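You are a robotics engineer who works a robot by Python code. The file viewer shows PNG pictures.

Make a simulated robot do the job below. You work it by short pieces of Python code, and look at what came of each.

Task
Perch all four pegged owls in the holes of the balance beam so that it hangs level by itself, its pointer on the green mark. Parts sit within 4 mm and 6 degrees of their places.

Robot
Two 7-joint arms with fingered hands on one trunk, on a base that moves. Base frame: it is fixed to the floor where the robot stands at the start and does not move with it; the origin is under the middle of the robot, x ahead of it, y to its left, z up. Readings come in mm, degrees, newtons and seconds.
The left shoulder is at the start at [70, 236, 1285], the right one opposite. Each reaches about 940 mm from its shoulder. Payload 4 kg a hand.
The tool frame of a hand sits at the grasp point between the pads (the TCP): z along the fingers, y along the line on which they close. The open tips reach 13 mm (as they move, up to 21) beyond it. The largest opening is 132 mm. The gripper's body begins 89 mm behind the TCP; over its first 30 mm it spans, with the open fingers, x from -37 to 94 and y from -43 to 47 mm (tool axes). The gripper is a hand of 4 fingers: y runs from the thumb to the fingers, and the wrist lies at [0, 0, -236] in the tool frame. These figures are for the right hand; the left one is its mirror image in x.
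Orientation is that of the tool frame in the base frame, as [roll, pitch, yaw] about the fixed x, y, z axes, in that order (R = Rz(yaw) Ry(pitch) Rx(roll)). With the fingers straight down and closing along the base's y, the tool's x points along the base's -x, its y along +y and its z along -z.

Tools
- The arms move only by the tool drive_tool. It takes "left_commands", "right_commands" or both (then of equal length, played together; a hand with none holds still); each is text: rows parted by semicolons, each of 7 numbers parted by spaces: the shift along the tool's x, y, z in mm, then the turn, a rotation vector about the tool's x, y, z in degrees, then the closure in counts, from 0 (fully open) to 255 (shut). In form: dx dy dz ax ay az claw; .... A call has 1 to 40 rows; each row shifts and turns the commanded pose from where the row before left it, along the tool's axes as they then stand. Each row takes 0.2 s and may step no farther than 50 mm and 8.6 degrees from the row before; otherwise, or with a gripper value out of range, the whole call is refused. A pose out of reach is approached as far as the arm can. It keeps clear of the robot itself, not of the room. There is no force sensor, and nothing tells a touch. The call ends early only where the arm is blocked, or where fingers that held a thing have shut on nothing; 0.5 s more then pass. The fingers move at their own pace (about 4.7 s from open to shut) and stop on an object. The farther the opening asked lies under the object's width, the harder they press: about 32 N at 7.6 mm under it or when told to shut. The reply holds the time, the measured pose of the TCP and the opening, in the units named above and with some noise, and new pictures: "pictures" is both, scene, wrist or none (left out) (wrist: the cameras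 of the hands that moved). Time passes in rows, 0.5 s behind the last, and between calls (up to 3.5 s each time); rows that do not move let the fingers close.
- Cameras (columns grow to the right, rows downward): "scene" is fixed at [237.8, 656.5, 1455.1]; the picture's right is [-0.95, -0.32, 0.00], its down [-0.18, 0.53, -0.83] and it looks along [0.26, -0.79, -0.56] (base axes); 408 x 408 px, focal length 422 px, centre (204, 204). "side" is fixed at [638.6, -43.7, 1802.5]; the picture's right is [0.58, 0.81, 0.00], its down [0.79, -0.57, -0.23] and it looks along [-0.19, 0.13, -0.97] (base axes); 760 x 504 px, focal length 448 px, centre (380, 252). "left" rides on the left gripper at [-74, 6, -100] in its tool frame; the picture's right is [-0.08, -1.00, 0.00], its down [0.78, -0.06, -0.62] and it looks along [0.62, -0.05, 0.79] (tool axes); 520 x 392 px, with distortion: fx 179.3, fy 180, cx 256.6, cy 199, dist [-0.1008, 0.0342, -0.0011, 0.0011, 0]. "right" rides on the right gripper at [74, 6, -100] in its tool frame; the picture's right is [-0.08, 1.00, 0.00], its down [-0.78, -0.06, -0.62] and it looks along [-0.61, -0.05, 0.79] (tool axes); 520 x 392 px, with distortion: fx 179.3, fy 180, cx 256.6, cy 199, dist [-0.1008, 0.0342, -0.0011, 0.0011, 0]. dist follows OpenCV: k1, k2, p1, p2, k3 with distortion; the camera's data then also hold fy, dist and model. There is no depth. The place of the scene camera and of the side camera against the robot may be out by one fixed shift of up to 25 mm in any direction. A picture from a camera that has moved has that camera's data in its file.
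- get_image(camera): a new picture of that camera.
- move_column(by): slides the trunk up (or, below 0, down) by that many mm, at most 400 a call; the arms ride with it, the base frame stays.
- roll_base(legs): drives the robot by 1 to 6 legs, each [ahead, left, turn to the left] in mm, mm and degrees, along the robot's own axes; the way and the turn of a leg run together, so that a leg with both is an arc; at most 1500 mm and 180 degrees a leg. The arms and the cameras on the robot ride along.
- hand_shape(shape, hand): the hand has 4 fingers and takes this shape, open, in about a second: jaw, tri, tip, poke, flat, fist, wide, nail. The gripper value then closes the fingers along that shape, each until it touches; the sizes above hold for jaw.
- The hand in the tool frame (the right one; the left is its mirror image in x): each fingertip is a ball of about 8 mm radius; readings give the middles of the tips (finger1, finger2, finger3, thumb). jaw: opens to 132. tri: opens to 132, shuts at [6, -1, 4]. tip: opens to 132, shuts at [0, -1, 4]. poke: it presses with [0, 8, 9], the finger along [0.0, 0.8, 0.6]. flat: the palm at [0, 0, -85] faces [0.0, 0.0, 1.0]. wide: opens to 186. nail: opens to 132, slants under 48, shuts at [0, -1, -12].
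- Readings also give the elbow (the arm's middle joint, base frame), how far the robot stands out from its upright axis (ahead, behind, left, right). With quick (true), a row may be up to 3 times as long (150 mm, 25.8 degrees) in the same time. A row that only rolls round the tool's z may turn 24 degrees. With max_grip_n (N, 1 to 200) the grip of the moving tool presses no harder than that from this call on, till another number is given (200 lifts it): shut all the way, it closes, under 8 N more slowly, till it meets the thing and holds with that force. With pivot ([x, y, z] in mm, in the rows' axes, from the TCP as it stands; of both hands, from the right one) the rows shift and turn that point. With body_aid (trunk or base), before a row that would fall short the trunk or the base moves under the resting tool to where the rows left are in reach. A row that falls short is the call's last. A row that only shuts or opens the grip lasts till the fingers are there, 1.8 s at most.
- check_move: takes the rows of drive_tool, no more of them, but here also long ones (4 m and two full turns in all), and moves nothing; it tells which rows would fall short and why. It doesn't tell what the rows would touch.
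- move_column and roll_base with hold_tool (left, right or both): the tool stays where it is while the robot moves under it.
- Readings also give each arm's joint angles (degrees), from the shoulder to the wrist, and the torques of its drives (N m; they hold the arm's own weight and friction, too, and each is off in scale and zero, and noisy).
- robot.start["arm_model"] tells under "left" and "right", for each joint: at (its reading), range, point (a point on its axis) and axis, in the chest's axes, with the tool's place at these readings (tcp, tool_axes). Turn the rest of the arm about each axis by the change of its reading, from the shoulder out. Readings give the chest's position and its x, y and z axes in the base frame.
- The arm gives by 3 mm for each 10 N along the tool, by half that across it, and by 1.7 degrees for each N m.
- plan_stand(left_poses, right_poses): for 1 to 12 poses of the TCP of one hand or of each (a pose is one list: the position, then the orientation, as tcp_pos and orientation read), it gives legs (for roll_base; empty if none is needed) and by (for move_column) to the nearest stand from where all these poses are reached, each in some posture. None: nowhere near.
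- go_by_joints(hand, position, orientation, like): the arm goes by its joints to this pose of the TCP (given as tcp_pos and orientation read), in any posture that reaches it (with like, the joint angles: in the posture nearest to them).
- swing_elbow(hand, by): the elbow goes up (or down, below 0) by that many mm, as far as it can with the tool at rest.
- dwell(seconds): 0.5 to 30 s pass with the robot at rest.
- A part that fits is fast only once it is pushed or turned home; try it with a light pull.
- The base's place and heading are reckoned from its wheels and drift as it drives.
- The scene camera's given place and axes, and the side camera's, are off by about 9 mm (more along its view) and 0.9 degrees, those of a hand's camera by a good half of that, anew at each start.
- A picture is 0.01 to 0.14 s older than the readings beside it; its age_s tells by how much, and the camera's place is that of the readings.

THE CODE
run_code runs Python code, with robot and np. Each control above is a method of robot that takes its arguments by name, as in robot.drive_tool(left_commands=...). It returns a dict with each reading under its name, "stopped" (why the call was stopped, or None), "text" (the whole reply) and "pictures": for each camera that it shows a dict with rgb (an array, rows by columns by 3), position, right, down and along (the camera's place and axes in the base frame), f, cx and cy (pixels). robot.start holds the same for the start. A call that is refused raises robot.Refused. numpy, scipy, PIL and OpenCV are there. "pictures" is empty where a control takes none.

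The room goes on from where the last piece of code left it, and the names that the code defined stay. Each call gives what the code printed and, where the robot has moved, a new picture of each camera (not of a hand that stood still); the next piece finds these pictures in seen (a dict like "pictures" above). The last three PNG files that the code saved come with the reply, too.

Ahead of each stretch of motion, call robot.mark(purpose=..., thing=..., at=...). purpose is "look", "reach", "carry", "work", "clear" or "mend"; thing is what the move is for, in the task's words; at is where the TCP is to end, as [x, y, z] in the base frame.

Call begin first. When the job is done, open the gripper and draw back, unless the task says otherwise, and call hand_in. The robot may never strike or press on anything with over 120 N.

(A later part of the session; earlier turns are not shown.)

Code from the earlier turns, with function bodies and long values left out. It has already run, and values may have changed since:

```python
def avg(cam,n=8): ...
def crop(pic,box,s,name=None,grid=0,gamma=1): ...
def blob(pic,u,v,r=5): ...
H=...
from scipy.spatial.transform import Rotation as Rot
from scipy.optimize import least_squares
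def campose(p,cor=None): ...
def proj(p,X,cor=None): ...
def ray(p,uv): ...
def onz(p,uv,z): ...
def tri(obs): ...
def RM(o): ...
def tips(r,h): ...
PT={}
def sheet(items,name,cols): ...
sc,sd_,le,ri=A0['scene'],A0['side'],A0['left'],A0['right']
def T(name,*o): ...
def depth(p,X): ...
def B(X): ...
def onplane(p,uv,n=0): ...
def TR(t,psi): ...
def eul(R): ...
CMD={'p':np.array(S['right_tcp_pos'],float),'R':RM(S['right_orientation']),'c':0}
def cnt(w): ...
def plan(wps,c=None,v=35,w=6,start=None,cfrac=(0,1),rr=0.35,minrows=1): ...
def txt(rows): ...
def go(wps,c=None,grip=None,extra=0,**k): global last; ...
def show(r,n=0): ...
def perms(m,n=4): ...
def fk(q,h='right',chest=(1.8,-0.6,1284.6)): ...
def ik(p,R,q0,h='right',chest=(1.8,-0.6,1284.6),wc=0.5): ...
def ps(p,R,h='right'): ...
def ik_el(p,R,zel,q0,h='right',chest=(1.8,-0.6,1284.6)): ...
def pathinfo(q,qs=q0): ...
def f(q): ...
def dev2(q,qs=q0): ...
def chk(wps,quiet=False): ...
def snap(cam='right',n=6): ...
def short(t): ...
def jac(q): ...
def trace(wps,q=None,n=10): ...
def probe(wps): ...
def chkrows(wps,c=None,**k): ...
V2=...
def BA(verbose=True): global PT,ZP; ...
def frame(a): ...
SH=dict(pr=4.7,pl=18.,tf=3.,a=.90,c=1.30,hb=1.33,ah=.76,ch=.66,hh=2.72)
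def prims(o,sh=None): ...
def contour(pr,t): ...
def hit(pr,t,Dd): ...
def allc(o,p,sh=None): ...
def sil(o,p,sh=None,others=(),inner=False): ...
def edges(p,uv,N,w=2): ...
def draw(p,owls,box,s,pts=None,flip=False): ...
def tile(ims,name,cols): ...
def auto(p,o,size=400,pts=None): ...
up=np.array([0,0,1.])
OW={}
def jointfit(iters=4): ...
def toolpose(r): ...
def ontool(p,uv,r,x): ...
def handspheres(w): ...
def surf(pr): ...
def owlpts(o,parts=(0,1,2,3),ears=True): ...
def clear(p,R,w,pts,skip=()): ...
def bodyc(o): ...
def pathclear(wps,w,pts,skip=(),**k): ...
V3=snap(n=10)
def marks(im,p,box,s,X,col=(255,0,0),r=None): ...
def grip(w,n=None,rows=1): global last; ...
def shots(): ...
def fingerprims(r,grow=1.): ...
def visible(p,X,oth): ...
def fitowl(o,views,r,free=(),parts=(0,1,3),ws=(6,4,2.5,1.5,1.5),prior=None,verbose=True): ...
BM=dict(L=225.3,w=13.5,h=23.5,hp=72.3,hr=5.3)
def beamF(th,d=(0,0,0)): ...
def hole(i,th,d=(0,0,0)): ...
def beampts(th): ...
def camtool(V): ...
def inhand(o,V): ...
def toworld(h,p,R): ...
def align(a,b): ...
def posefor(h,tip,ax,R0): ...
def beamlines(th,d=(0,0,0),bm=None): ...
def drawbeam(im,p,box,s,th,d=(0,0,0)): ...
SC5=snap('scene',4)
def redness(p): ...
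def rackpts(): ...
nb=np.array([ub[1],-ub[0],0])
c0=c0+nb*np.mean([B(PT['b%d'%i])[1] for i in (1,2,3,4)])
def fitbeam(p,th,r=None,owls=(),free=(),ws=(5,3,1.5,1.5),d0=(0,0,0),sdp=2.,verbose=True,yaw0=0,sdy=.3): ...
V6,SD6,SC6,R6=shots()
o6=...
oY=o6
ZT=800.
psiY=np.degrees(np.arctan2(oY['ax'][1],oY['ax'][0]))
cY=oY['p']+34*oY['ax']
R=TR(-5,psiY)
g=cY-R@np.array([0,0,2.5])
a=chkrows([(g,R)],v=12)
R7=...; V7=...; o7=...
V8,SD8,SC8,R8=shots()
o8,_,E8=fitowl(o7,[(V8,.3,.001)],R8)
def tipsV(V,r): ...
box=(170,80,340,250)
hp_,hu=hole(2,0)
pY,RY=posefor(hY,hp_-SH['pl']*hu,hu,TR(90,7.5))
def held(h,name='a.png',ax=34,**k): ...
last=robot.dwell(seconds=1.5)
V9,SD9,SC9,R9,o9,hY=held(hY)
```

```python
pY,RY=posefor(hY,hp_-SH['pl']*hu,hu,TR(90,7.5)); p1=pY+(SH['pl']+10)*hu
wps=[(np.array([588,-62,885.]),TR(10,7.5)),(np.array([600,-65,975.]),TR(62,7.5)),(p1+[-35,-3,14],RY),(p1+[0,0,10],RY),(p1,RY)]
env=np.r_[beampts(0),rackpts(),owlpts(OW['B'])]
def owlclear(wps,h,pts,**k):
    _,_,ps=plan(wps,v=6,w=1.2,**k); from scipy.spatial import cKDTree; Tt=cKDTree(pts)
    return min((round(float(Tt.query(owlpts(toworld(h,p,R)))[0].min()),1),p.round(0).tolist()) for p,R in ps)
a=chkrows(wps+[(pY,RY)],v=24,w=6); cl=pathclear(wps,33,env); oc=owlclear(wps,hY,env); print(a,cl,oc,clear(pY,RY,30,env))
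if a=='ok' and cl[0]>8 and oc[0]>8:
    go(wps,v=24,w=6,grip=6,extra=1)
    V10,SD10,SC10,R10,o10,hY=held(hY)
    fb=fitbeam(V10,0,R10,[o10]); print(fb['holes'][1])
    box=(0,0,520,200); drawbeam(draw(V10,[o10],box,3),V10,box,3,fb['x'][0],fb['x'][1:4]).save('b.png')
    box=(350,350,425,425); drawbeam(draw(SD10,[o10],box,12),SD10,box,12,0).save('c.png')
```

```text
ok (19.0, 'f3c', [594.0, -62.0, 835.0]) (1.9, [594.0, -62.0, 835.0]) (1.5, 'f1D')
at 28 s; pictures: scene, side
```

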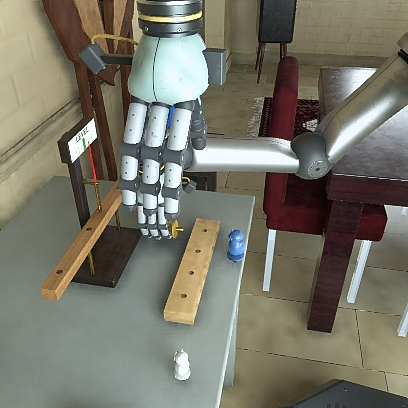

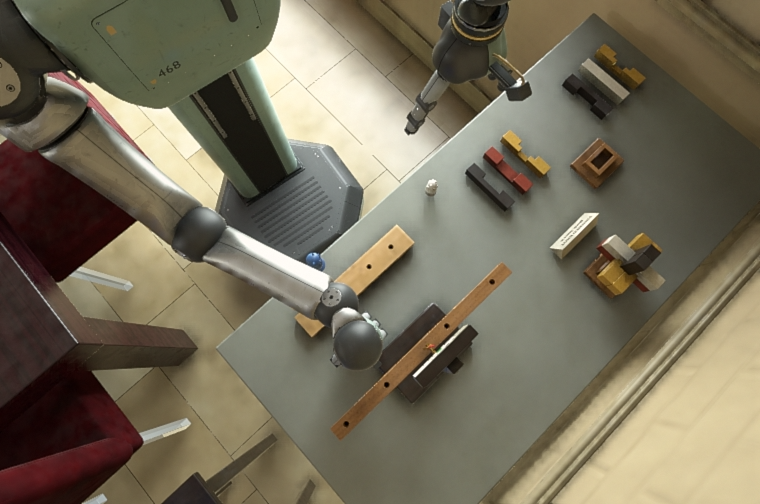

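```python
oc=owlclear(wps[1:],hY,env,start=dict(p=wps[0][0],R=wps[0][1],c=0)); print(oc)
if oc[0]>8:
    go(wps,v=24,w=6,grip=6,extra=1)
    V10,SD10,SC10,R10,o10,hY=held(hY)
    fb=fitbeam(V10,0,R10,[o10]); print(fb['holes'][1])
    box=(0,0,520,200); drawbeam(draw(V10,[o10],box,3),V10,box,3,fb['x'][0],fb['x'][1:4]).save('b.png')
    box=(350,350,425,425); drawbeam(draw(SD10,[o10],box,12),SD10,box,12,0).save('c.png')
```

```text
(10.0, [693.0, -59.0, 986.0])
rows 22 t 32.1 stop None tcp [694.4, -61.2, 985.4] cmd [693.34 -59.48 985.92] dR [0.14 0.08 0.3 ] w 32.3
  tips [[23.4, 19.3, 4.7], [0.4, 24.7, 5.1], [-23.1, 19.1, 4.9], [-0.4, -28.6, 2.7]] 
  q [14.8, 14.8, -45.5, 96.5, 35.1, -16.9, -74.8] tau [13.87, -2.16, 5.31, 9.03, 0.49, 1.18, 0.04] elbow [179.4, -300.1, 960.4] chest [3.9, 0.9, 1284.7]
p [695.68 -60.37 949.43] tilt [-0.09 -3.24] tip [695.71 -59.41 932.46] sd [0.15 0.05 0.07 0.12 0.1 ] {} off [-0.  0.] n [89] rms 1.05
in hand [36.05 -1.47  1.51] [-99.98  -2.02  -0.  ] pinch [ 2.05 -2.16  1.51] turn 3.0
beam th,d,yaw [0.07 0.05 3.23 0.07 0.24] sd [0.02 0.12 0.46 0.04 0.14] n 85 rms 1.06
[694.73 -57.37 924.17]
at 32 s; pictures: scene, right, side, a.png, b.png, c.png
```

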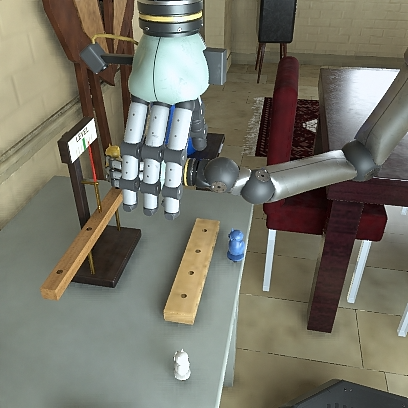

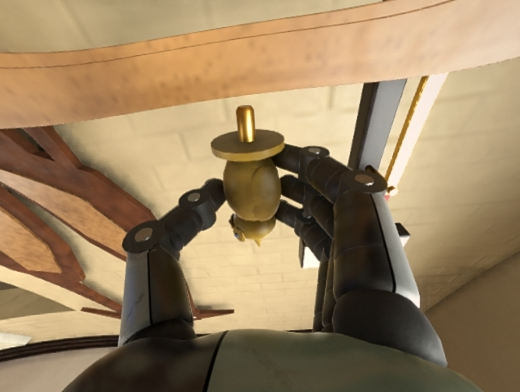

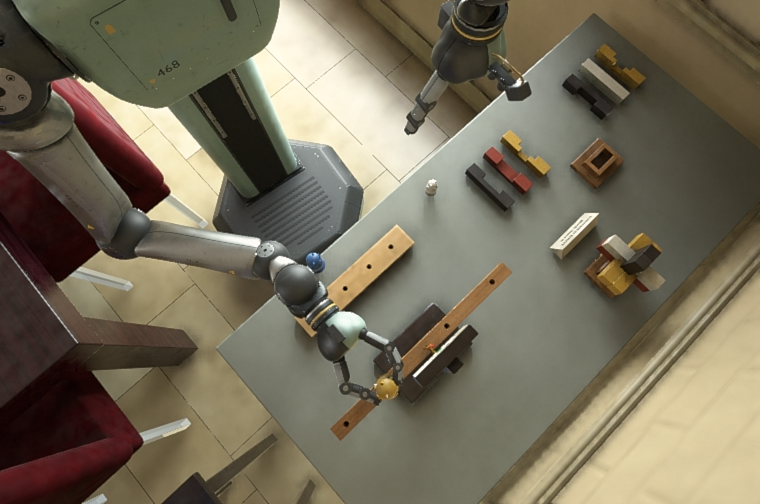

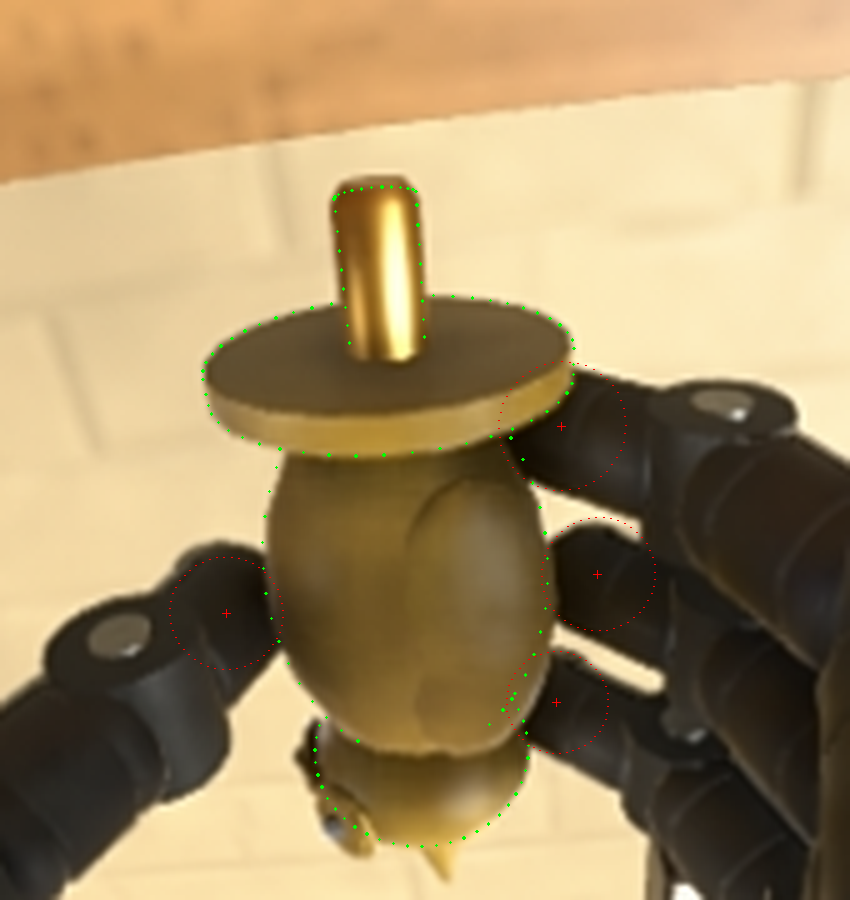

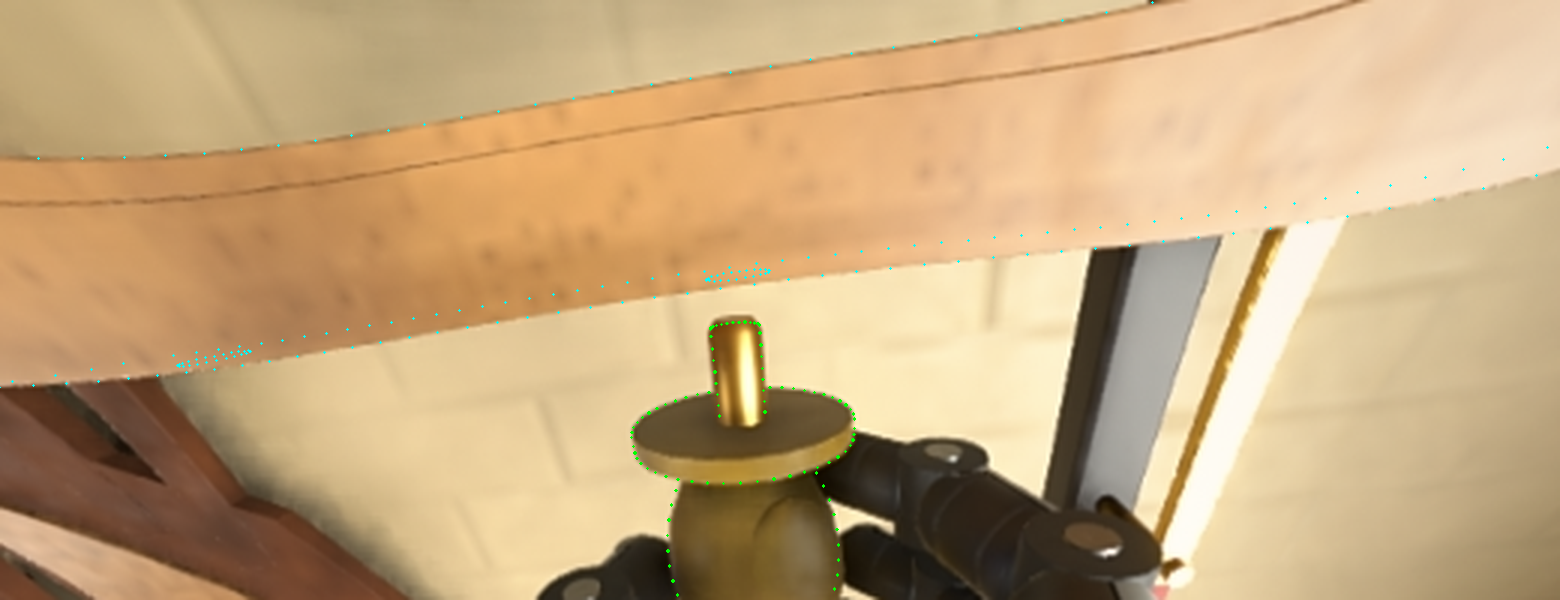

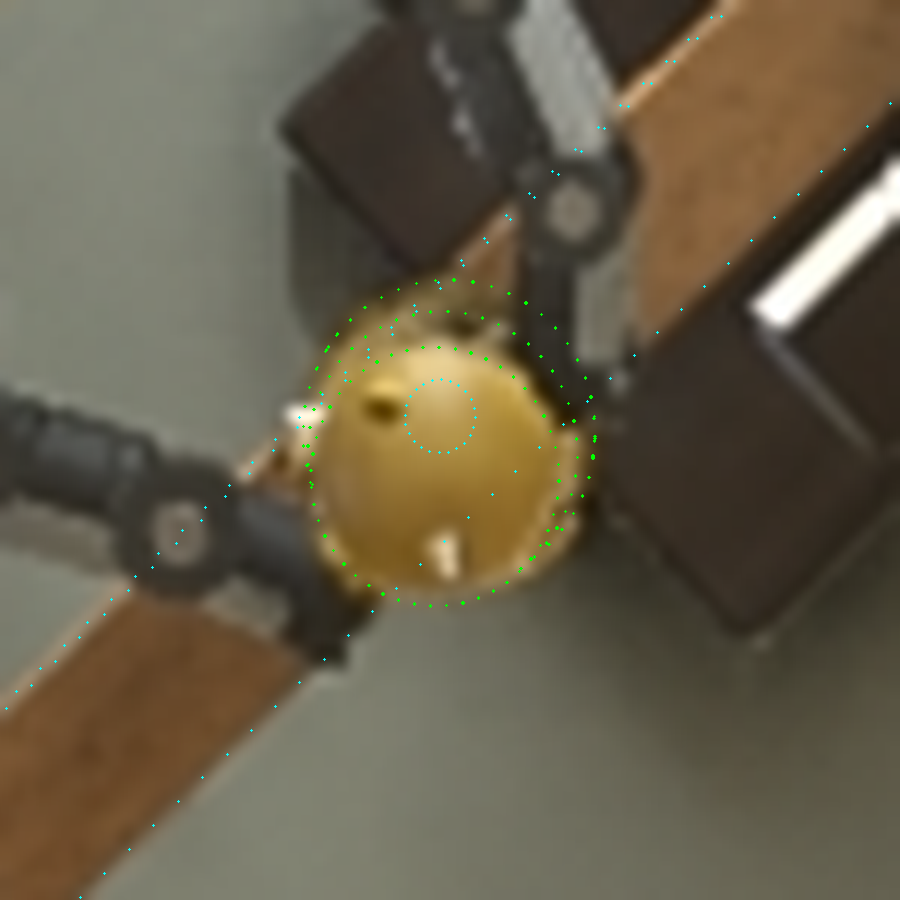

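```python
def fitbeam(p,th,r=None,owls=(),free=(),ws=(5,3,1.5,1.5),d0=(0,0,0),sdp=1.5,verbose=True,yaw0=0,sdy=.3,sg=.3):
    oth=(fingerprims(r,3) if r else [])+[(k,c,F,d+1.5) for o in owls for k,c,F,d in prims(o)]
    x=np.r_[th,d0,yaw0,[BM[k] for k in free]]; cpos=campose(p)[0]
    def model(x):
        bm=dict(BM); bm.update(zip(free,x[5:])); X,Tg,lab=beamlines(x[0],x[1:4],bm); Rz=Rot.from_euler('z',x[4],degrees=True).as_matrix(); return (X-cpos)@Rz.T+cpos,Tg@Rz.T,lab
    for w in ws:
        X,Tg,lab=model(x); uv=proj(p,X); tg=proj(p,X+.01*Tg)-uv; N=np.c_[tg[:,1],-tg[:,0]]; N/=np.linalg.norm(N,axis=1)[:,None]
        q=(X-cpos)@campose(p)[1]; Hh,W=p['rgb'].shape[:2]
        m=(uv[:,0]>6)&(uv[:,0]<W-6)&(uv[:,1]>6)&(uv[:,1]<Hh-6)&(np.hypot(q[:,0],q[:,1])<1.45*q[:,2])&visible(p,X,oth)
        o_,F=beamF(x[0],x[1:4])
        if (cpos-o_)@F[:,2]<12: m&=np.isin(lab,['tf','bf'])
        E,G=edges(p,uv,N,w); m&=G>7
        def f(x):
            rr=((proj(p,model(x)[0][m])-E[m])*N[m]).sum(1)/(sg*max(1,w/1.5))
            return np.r_[np.sign(rr)*np.sqrt(np.log1p(rr*rr)),(x[1:4]-d0)/sdp,(x[4]-yaw0)/sdy]
        s=least_squares(f,x,max_nfev=25); x=s.x
    X,_,lab=model(x); holes=[X[lab=='h%d'%i].mean(0) for i in (1,2,3,4)]
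    if verbose: print('beam th,d,yaw',x,'sd',np.sqrt(np.diag(np.linalg.pinv(s.jac.T@s.jac))),'n',m.sum(),'rms',np.sqrt(np.mean(s.fun**2)).round(2))
    return dict(x=x,holes=holes,up=beamF(x[0])[1][:,2],X=X)
o10,sh,E=fitowl(o10,[(V10,.3,.001)],R10,free=('pr','pl','tf','ah','ch','hh'),ws=(3,2,1.5,1.5))
fb=fitbeam(V10,0,R10,[o10]); print('hole',fb['holes'][1])
print('pivot',proj(V10,[PT['piv'],PT['piv']-6*nb]),'hanger',[B(onplane(V10,uv,0)) for uv in [(436.5,76),(405,150)]])
os_,_,E=fitowl(o10,[(SD10,.4,.001)],R10,parts=(1,2,3),ws=(1.5,1.5,1.5),prior=lambda o,s:np.r_[np.degrees(o['ax'][:2]-o10['ax'][:2])/.1,(o['p'][2]-o10['p'][2])/.1])
fs=fitbeam(SD10,0,R10,[o10],ws=(1.5,1.5),sdp=np.array([2,2,.1]),sdy=.01); print(fs['holes'][1],onz(SD10,H['side']['b2'],c0[2]))
print([np.array(blob(SD10,*H['side'][k])[:2])-H['side'][k] for k in ('b1','b3','b4')])
tile([auto(SD10,os_,600,E[0]),crop(V10,(350,60,470,220),5,None,10)],'a.png',2)
```

```text
p [697.15 -60.37 949.57] tilt [-1.25 -3.67] tip [697.54 -59.22 931.71] sd [0.43 0.05 0.14 0.62 0.11 0.06 0.15 0.38 0.01 0.05 0.04] {'pr': 4.894, 'pl': 17.902, 'tf': 4.093, 'ah': 0.835, 'ch': 0.614, 'hh': 2.721} off [-0.  0.] n [89] rms 0.87
beam th,d,yaw [0.06 0.53 0.06 0.06 0.09] sd [0.02 0.23 1.49 0.04 0.14] n 62 rms 0.53
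hole [695.23 -60.78 924.15]
pivot [[387.01 189.41]
 [391.8  194.25]] hanger [array([  0.37,   0.  , 926.43]), array([  0.46,  -0.  , 964.9 ])]
p [696.9  -61.17 949.57] tilt [-1.3  -3.66] tip [697.28 -60.08 932.61] sd [0.18 0.26 0.1  0.1  0.1 ] {} off [0. 0.] n [56] rms 0.97
beam th,d,yaw [ 0.77  0.07  1.72 -0.01 -0.  ] sd [0.24 0.09 0.5  0.1  0.01] n 300 rms 0.94
[694.89 -60.17 925.29] [694.97 -60.88 923.99]
[array([-0.05,  0.06]), array([0., 0.]), array([-0.01, -0.01])]
at 32 s; pictures: a.png
```

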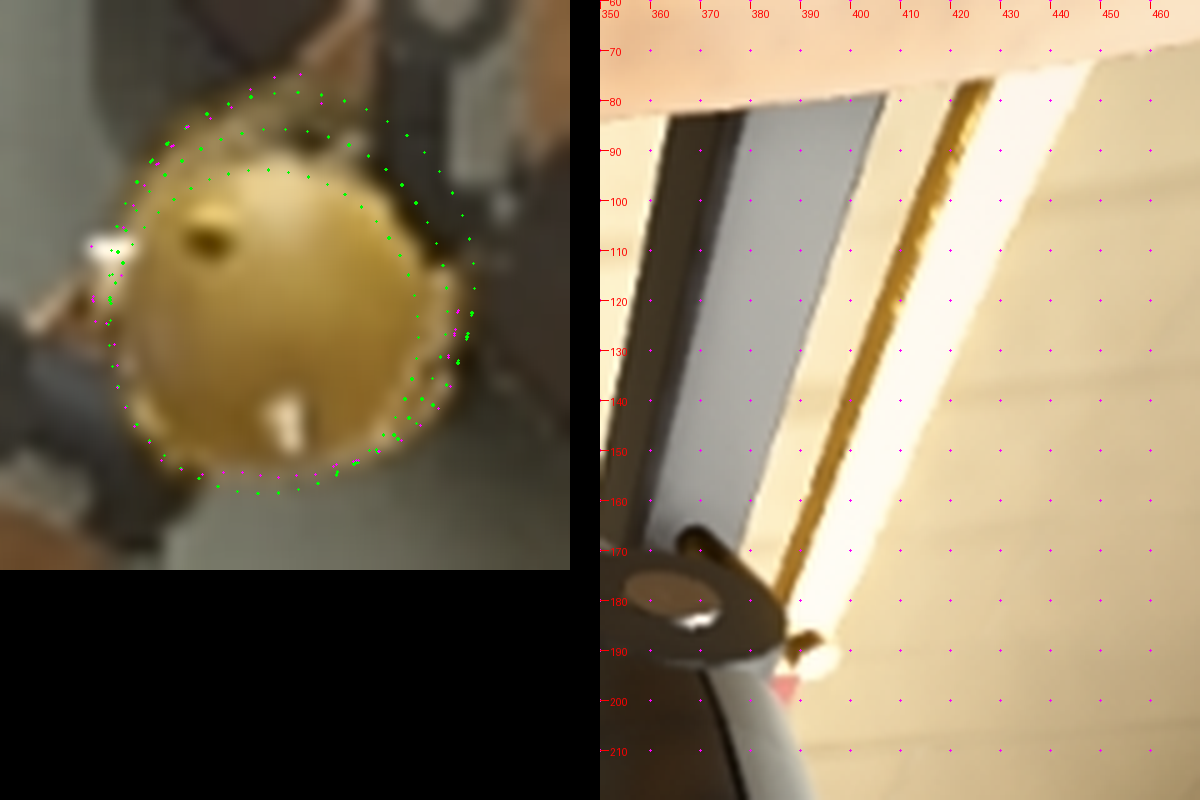

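```python
def fitdisc(V,o,r,z=0.,ws=(2,1.5,1.5),verbose=True):
    o=dict(o); oth=fingerprims(r,1.) if r else []
    for w in ws:
        F=frame(o['ax']); P_=prims(o)
        def ring(x):
            a=F@np.r_[np.radians(x[3:5]),1]; a/=np.linalg.norm(a); G=align(F[:,2],a)@F; A=np.arange(120)*np.pi/60
            return x[:3]+z*a+o['s']*(np.outer(np.cos(A),G[:,0])+np.outer(np.sin(A),G[:,1])),a
        x=np.r_[o['p'],0,0]; X,_=ring(x); uv=proj(V,X); tg=np.roll(uv,-1,0)-np.roll(uv,1,0); N=np.c_[tg[:,1],-tg[:,0]]; N/=np.linalg.norm(N,axis=1)[:,None]
        m=visible(V,X,oth+[(k,c,Fq,d+1.3) for k,c,Fq,d in (P_[0],P_[2])]); E,G=edges(V,uv,N,w); m&=G>8
        s=least_squares(lambda x:((proj(V,ring(x)[0][m])-E[m])*N[m]).sum(1)/.2,x,loss='cauchy'); o['p']=s.x[:3]; o['ax']=ring(s.x)[1]
    if verbose: h=inhand(o,V); print('disc',o['p'],'tilt',np.degrees(o['ax']),'hand',h['p'],np.degrees(h['ax']),'n',m.sum(),'rms',np.sqrt(np.mean(s.fun**2)).round(2))
    return o,E[m]
ims=[]
for V,o,r in [(V6,o6,R6),(V7,o7,R7),(V8,o8,R8),(V9,o9,R9),(V10,o10,R10)]:
    od,E=fitdisc(V,o,r)
    if V is V7 or V is V10: ims.append(draw(V,[],(205,100,295,170),9,E))
tile(ims,'a.png',2)
print('head from above',onz(SD10,(386.46,388.87),1013.3))
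a=SD10['rgbf']; yel=(a[...,0]+a[...,1])/2-a[...,2]; g=np.clip(yel/(a.sum(-1)+30)*700,0,255).astype(np.uint8)
tile([crop(np.dstack([g]*3),(368,368,406,406),16,None,5),crop(SD10,(368,368,406,406),16,None,5,.6)],'b.png',2)
```

```text
disc [561.57 -65.99 819.94] tilt [56.63  7.27 -4.78] hand [30.91 -0.84 42.33] [-57.24   0.11   2.45] n 103 rms 2.11
disc [562.12 -66.68 820.28] tilt [56.63  7.32 -4.67] hand [33.87  0.61  3.11] [-57.3    0.09  -0.15] n 102 rms 2.32
disc [561.86 -70.3  820.63] tilt [56.37  9.01 -4.89] hand [34.56 -2.84  2.42] [-57.27   1.8    0.08] n 96 rms 2.63
disc [559.5  -68.68 832.45] tilt [56.35  8.87 -5.37] hand [34.44 -2.93  3.3 ] [-57.27   1.79   0.54] n 105 rms 2.19
disc [697.38 -60.27 949.58] tilt [-1.25 -3.67 57.16] hand [35.91 -1.59  3.2 ] [-57.27  -1.43  -1.22] n 108 rms 1.38
head from above [ 694.79  -62.98 1013.3 ]
at 32 s; pictures: a.png, b.png
```

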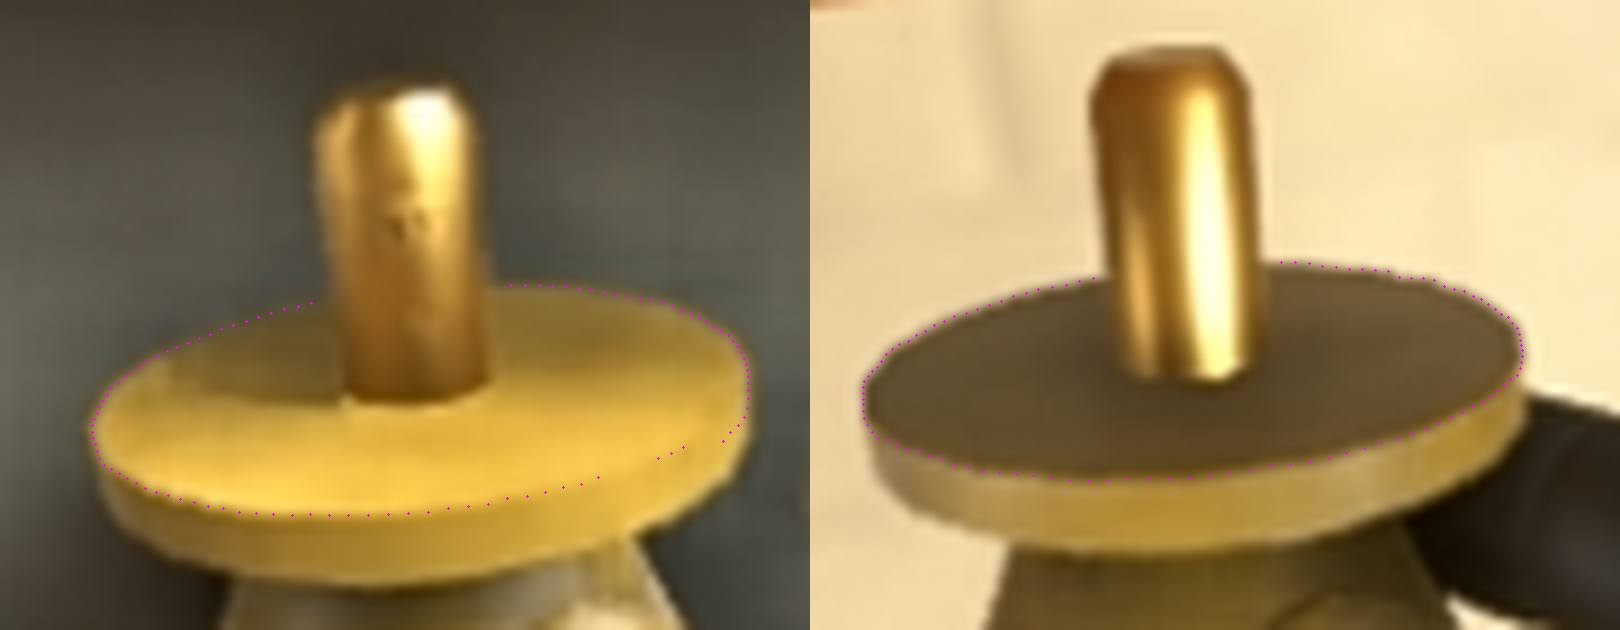

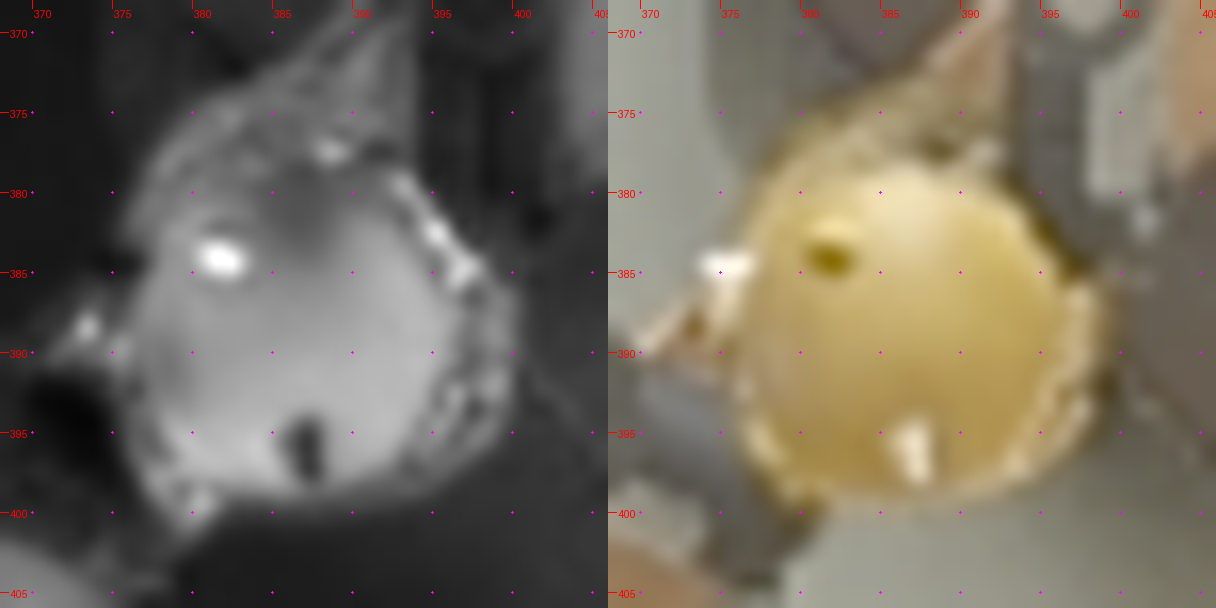

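```python
def align(a,b):
    a=a/np.linalg.norm(a); b=b/np.linalg.norm(b); v=np.cross(a,b); K=np.array([[0,-v[2],v[1]],[v[2],0,-v[0]],[-v[1],v[0],0]]); return np.eye(3)+K+K@K/(1+a@b)
for V,o,r in [(V6,o6,R6),(V7,o7,R7),(V8,o8,R8),(V9,o9,R9),(V10,o10,R10)]:
    od,E=fitdisc(V,o,r)
oo,sh,E=fitowl(od,[(V10,.3,.001)],R10,free=('pr','pl','tf','ah','ch','hh','a','c','hb'),parts=(0,1,2,3),ws=(3,2,1.5,1.5),prior=lambda o,s:np.r_[np.degrees(o['ax'][:2]-od['ax'][:2])/.1,(o['p']-od['p'])/.1])
print(prims(oo,sh)[3][1],prims(oo,sh)[2][1]-oo['p'])
od7,_=fitdisc(V7,o7,R7)
oo7,sh7,E=fitowl(od7,[(V7,.3,.001)],R7,free=('pr','pl','tf','ah','ch','hh','a','c','hb'),parts=(0,1,2,3),ws=(3,2,1.5,1.5),prior=lambda o,s:np.r_[np.degrees(o['ax'][1:]-od7['ax'][1:])/.1,(o['p']-od7['p'])/.1])
```

```text
disc [561.11 -66.03 821.76] tilt [56.69  7.5  -3.64] hand [31.45 -0.82 40.53] [-57.28   0.34   1.31] n 102 rms 1.27
disc [561.97 -66.71 820.94] tilt [56.67  7.58 -3.78] hand [34.08  0.6   2.47] [-57.29   0.35  -1.05] n 101 rms 1.54
disc [561.69 -70.4  820.95] tilt [56.39  9.36 -3.93] hand [34.77 -2.93  2.12] [-57.25   2.15  -0.87] n 96 rms 1.85
disc [559.22 -68.58 833.69] tilt [56.4   9.1  -4.38] hand [34.81 -2.8   2.08] [-57.26   2.01  -0.45] n 104 rms 1.45
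disc [697.06 -60.37 949.48] tilt [-1.48 -3.12 57.19] hand [36.01 -1.65  2.87] [-57.27  -0.86  -1.36] n 108 rms 0.81
p [697.07 -60.33 949.49] tilt [-1.47 -3.18] tip [697.53 -59.34 931.69] sd [0.09 0.03 0.05 0.1  0.07 0.06 0.09 0.1  0.01 0.05 0.03 0.   0.04 0.01] {'pr': 4.897, 'pl': 17.825, 'tf': 4.192, 'ah': 0.806, 'ch': 0.777, 'hh': 2.644, 'a': 0.896, 'c': 1.253, 'hb': 1.303} off [ 0. -0.] n [108] rms 0.86
[ 695.5   -63.73 1010.6 ] [-0.83 -1.79 32.23]
disc [561.97 -66.71 820.94] tilt [56.67  7.58 -3.78] hand [34.08  0.6   2.47] [-57.29   0.35  -1.05] n 101 rms 1.54
p [561.99 -66.72 820.92] tilt [56.66  7.64] tip [545.32 -68.97 822.03] sd [0.05 0.04 0.09 0.1  0.06 0.08 0.1  0.1  0.01 0.03 0.02 0.01 0.03 0.01] {'pr': 4.485, 'pl': 16.851, 'tf': 3.995, 'ah': 0.781, 'ch': 0.688, 'hh': 2.749, 'a': 0.895, 'c': 1.288, 'hb': 1.3} off [0. 0.] n [115] rms 0.85
at 32 s; pictures: none, as the robot has not moved
```

```python
SH.update(pr=4.65,pl=17.6,tf=4.05,a=.893,c=1.28,hb=1.30,ah=.79,ch=.66,hh=2.745); OW['Y']['s']=21.5
def corr(tip,ax,tip2,ax2,p=None,R=None):
    p=CMD['p'] if p is None else p; R=CMD['R'] if R is None else R
    A=align(np.array(ax,float),np.array(ax2,float)); return np.array(tip2)+A@(p-np.array(tip)),A@R
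tip=np.array([696.7,-59.4,931.7]); ax=np.r_[np.radians([-1.1,-2.6]),1]; hl=np.array([695.2,-60.7,924.15])
wps=[corr(tip,ax,hl+3.5*up,up),corr(tip,ax,hl-8*up,up)]
go(wps,v=4,w=1.2,grip=6)
V11,SD11,SC11,R11,o11,hY=held(hY,parts=(1,3))
fb=fitbeam(V11,0,R11,[o11],ws=(10,6,3,1.5)); print(fb['holes'][1])
```

```text
rows 8 t 33.9 stop None tcp [693.8, -58.7, 969.8] cmd [692.88 -58.32 970.37] dR [ 0.31 -0.01  0.31] w 32.0
  tips [[23.4, 19.3, 4.7], [0.4, 24.7, 5.1], [-23.1, 19.1, 4.9], [-0.4, -28.6, 2.7]] 
  q [14.9, 14.7, -46.2, 95.0, 35.2, -17.0, -76.3] tau [13.46, -3.46, 4.84, 9.34, 0.71, 1.2, 0.01] elbow [180.0, -302.2, 961.3] chest [4.1, 0.9, 1284.6]
p [696.86 -60.4  935.18] tilt [ 0.08 -0.42] tip [696.84 -60.27 917.58] sd [0.15 0.05 0.07 0.12 0.11] {} off [-0. -0.] n [64] rms 0.85
in hand [35.99 -1.63  2.72] [-99.98  -1.53  -1.39] pinch [ 2.   -2.15  2.24] turn 0.84
beam th,d,yaw [-0.38  1.36  0.17  0.7  -0.23] sd [0.03 0.24 1.49 0.05 0.12] n 84 rms 0.69
[696.03 -60.71 924.05]
at 34 s; pictures: scene, right, side, a.png
```

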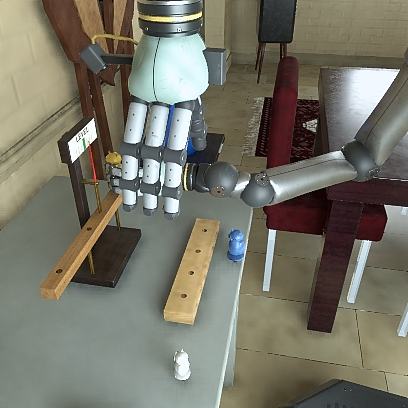

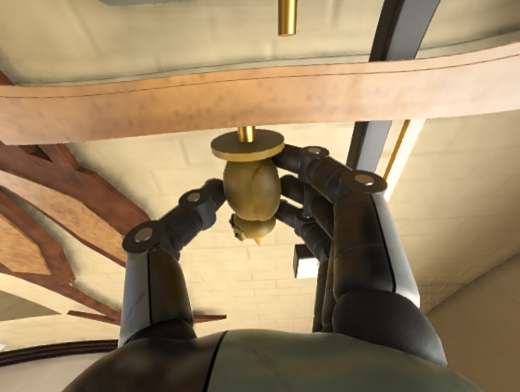

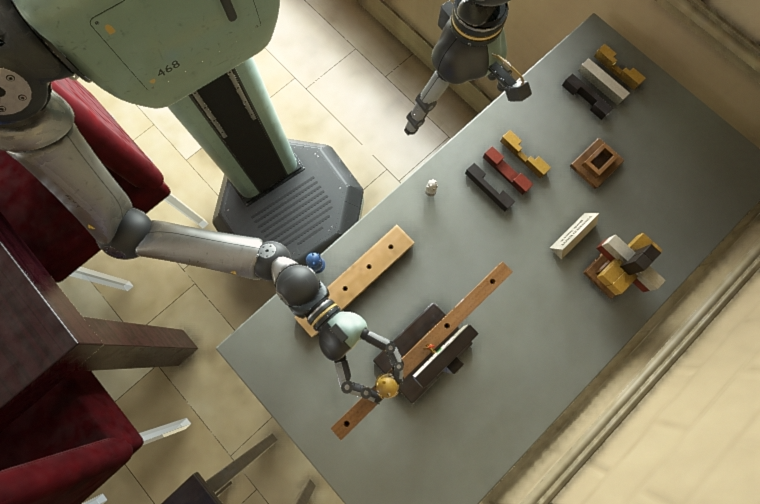

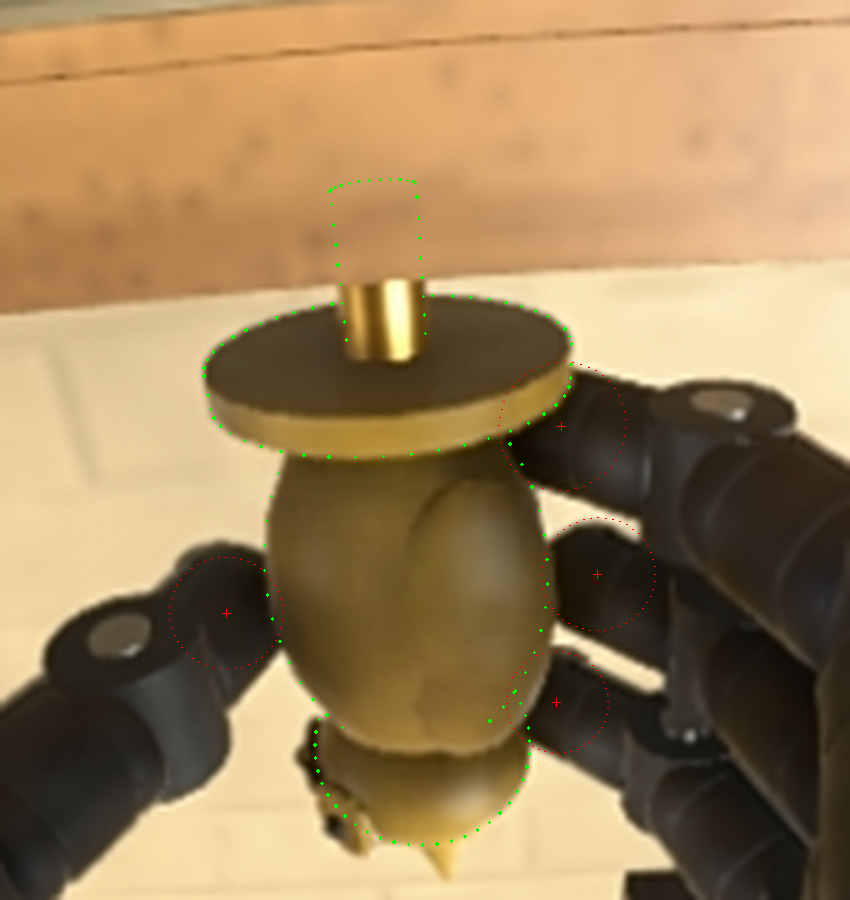

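```python
def swing(p,R,dth,d=(0,0,0)):
    """turn a tool pose with the beam by dth (positive: left end down)"""
    A=align(up,beamF(dth)[1][:,2]); pv=c0+np.array(d)+BM['hp']*up; return pv+A@(p-pv),A@R
ps_=CMD['p']+[0,0,-10]; Rs_=CMD['R']
wps=[(ps_,Rs_),swing(ps_,Rs_,-3.5),swing(ps_,Rs_,-7)]
print(chkrows(wps,v=5,w=1.5))
go(wps,v=5,w=1.5,grip=6)
V12,SD12,SC12,R12,o12,hY=held(hY,parts=(1,3))
fb=fitbeam(V12,-7,R12,[o12],ws=(10,6,3,1.5)); print(fb['holes'][1],o12['p']-fb['holes'][1])
```

```text
ok
rows 10 t 36.2 stop None tcp [692.1, -53.4, 948.6] cmd [692.2  -53.28 949.06] dR [-0.11 -0.07  0.35] w 31.6
  tips [[23.4, 19.3, 4.7], [0.4, 24.7, 5.1], [-23.1, 19.1, 4.9], [-0.4, -28.6, 2.7]] 
  q [13.5, 12.7, -45.2, 91.6, 34.4, -13.3, -69.9] tau [13.33, -3.15, 4.22, 9.47, 0.69, 1.19, 0.01] elbow [171.7, -290.4, 954.3] chest [4.0, 1.0, 1284.6]
p [693.53 -50.54 912.96] tilt [ 0.45 -7.41] tip [693.4  -48.26 895.51] sd [0.72 0.08 0.44 0.36 0.12] {} off [-0. -0.] n [39] rms 0.96
in hand [36.59 -1.53  2.27] [-99.95  -2.09  -2.33] pinch [ 2.6  -2.24  1.48] turn 0.63
beam th,d,yaw [-7.29  0.38 -0.03  0.68 -0.08] sd [0.03 0.24 1.47 0.2  0.11] n 81 rms 0.45
[693.76 -51.24 912.82] [-0.23  0.7   0.14]
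at 36 s; pictures: scene, right, side, a.png
```

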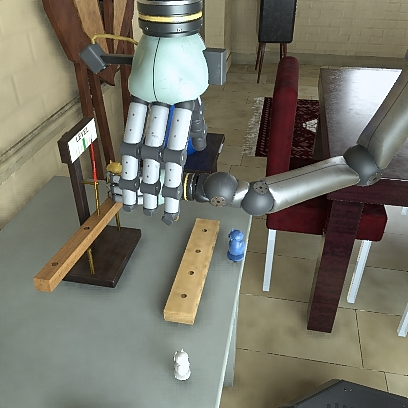

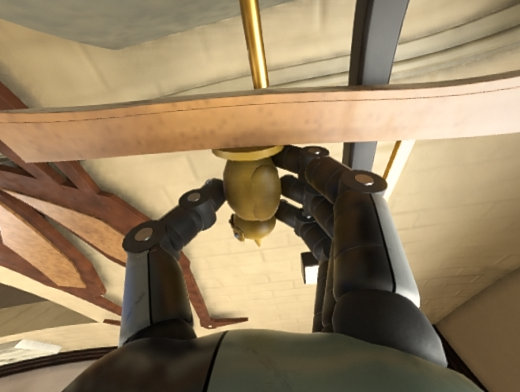

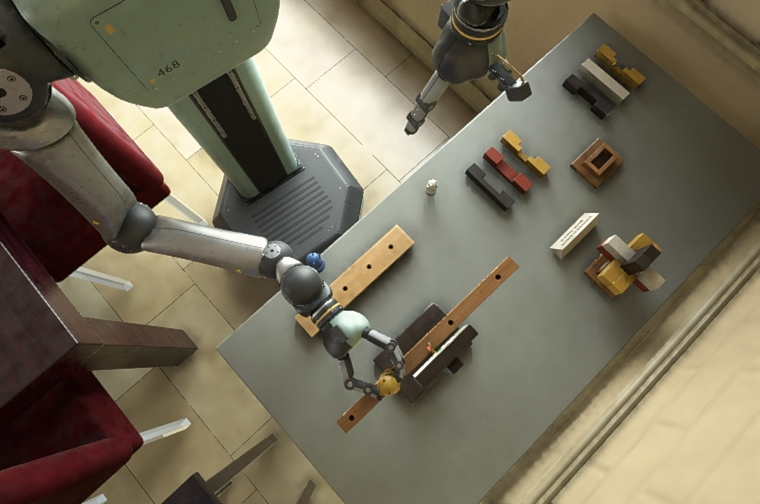

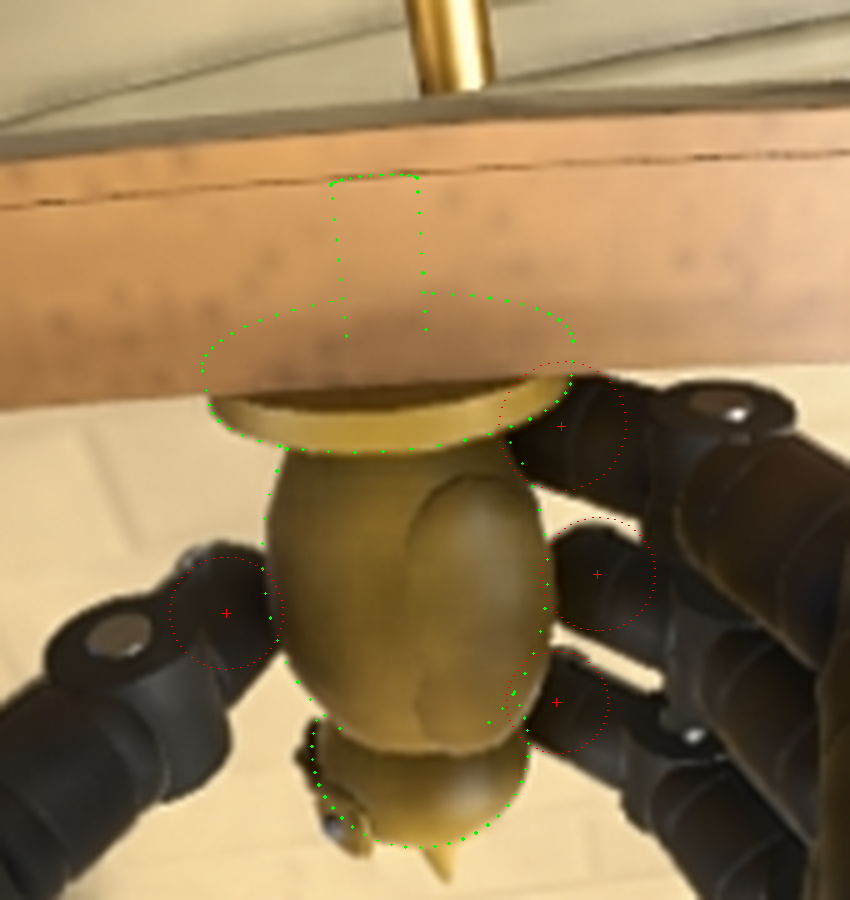

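```python
oB,_,E=fitowl(OW['B'],[(V2,.3,.3),(V3,.4,.5),(sd_,.6,.3),(SC5,.6,.3)],None,free=('s',),parts=(0,1,2,3),ws=(2,1.5,1.5),prior=lambda o,s:np.r_[np.degrees(o['ax'][:2])/.05,(o['p'][2]-s['pl']-ZT)/.5]); oB['ax']=up; OW['B']=oB
env=np.r_[beampts(-8.5),rackpts(),owlpts(oB)]
nk=oB['p']+49.3*up
back=(CMD['p']-50*CMD['R'][:,2]+[0,0,5],CMD['R']); mid=(np.array([540,-48,975.]),TR(55,10))
for t,psi in [(45,10),(45,20),(50,15),(40,15)]:
    R=TR(t,psi); g=nk-R@[0,0,4]; h4,u4=hole(4,-8.5); R4_=align(up,u4)@TR(t,25)
    wps=[back,mid,(g+[5,0,50],R),(g,R),(g+[10,0,50],R),([560,150,1040],R4_),(h4+90*u4,R4_),(h4+45*u4,R4_),(hole(4,0)[0]+45*up,TR(t,25))]
    print(t,psi,short(chk(wps,True)),pathclear(wps[1:3],50,env,start=dict(p=back[0],R=back[1],c=0)))
```

```text
p [408.06 -41.7  817.38] tilt [0.03 0.04] tip [408.05 -41.72 799.78] sd [0.28 0.19 0.28 0.05 0.04 0.05] {'s': 18.661} off [-0.12 -0.22  0.87  0.22 -0.23 -0.26  0.09  0.03] n [91, 87, 66, 101] rms 0.74
45 10 row 7 (row 7:  body; short by 113.0 mm and 0.0  (16.0, 'f1c', [415.0, -42.0, 921.0])
45 20 row 6 (row 6:  body; short by 7.0 mm and 0.0  (14.1, 'f1c', [420.0, -43.0, 923.0])
50 15 ok (14.3, 'f1c', [419.0, -43.0, 923.0])
40 15 row 7, 8, 9 (row 7:  body; short by 113.0 mm and 0.0  (15.8, 'f1c', [420.0, -43.0, 924.0])
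at 36 s; pictures: scene, side
```

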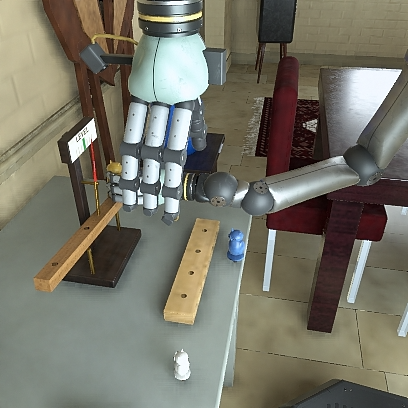

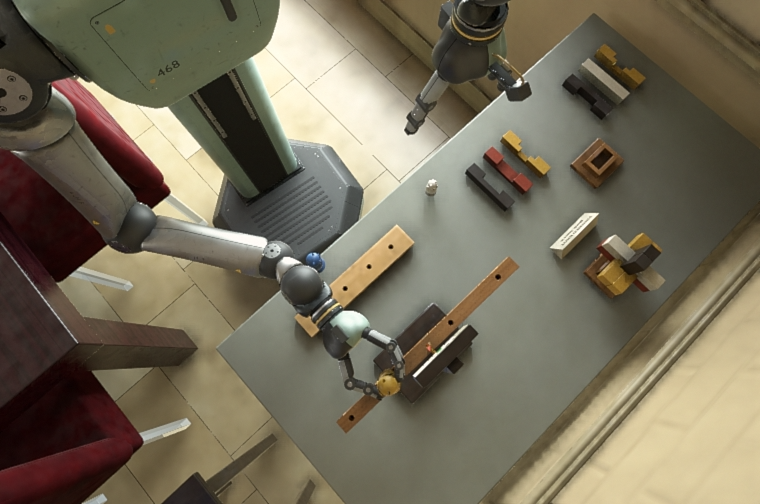

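```python
mid=(np.array([500,-45,965.]),TR(55,15))
robot.mark(purpose='clear',thing='yellow owl',at=mid[0].tolist())
grip(56)
print(pathclear([back,mid],56,np.r_[rackpts(),owlpts(oB)]),chkrows([back,mid],v=24))
go([back,mid],v=24,w=6)
V13,SD13,SC13,R13=shots()
fb=fitbeam(V13,-8.5,R13,ws=(6,4,3,1.5)); print(fb['holes'])
oYb,_,_=fitowl(dict(p=fb['holes'][1],ax=fb['up'],s=21.5),[(V13,.3,.3),(SD13,.6,.3)],R13)
box=(100,100,420,300); drawbeam(draw(V13,[oYb],box,4),V13,box,4,fb['x'][0],fb['x'][1:4]).rotate(180).save('a.png')
```

```text
rows 0 t 37.7 stop None tcp [692.5, -53.7, 948.4] cmd [692.2  -53.28 949.06] dR [-0.1  -0.09  0.15] w 55.5
  tips [[22.4, 36.9, 5.7], [0.7, 35.8, 6.6], [-22.2, 36.1, 6.3], [0.4, -37.3, 4.0]] 
  q [13.6, 12.7, -45.1, 91.4, 34.3, -13.2, -69.8] tau [12.38, -2.75, 3.88, 8.81, 0.51, 0.84, 0.03] elbow [171.7, -290.4, 954.3] chest [3.7, 1.0, 1284.7]
(25.4, 'cam', [565.0, -52.0, 960.0]) ok
rows 11 t 40.5 stop None tcp [500.4, -46.8, 964.9] cmd [500. -45. 965.] dR [ 0.09  0.13 -0.04] w 54.9
  tips [[22.4, 36.9, 5.7], [0.7, 35.8, 6.6], [-22.2, 36.1, 6.3], [0.4, -36.9, 4.3]] 
  q [4.2, 14.5, -53.3, 132.4, 65.8, -65.4, -119.4] tau [7.05, -3.25, 2.71, 7.27, -0.59, 0.55, 0.03] elbow [114.3, -298.9, 944.8] chest [3.1, 0.7, 1284.3]
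beam th,d,yaw [-8.79  0.6  -0.87  0.75 -0.12] sd [0.04 0.52 0.95 0.12 0.13] n 219 rms 0.87
[array([ 706.56, -148.13,  895.4 ]), array([693.74, -50.39, 910.63]), array([673.69, 102.57, 934.48]), array([657.81, 223.71, 953.36])]
p [693.17 -50.33 910.19] tilt [ 1.06 -9.71] tip [692.85 -47.35 892.84] sd [0.57 0.42 0.52 0.38 0.24] {} off [-0.46  0.05  0.18 -0.47] n [70, 58] rms 0.83
at 40 s; pictures: scene, right, side, a.png
```

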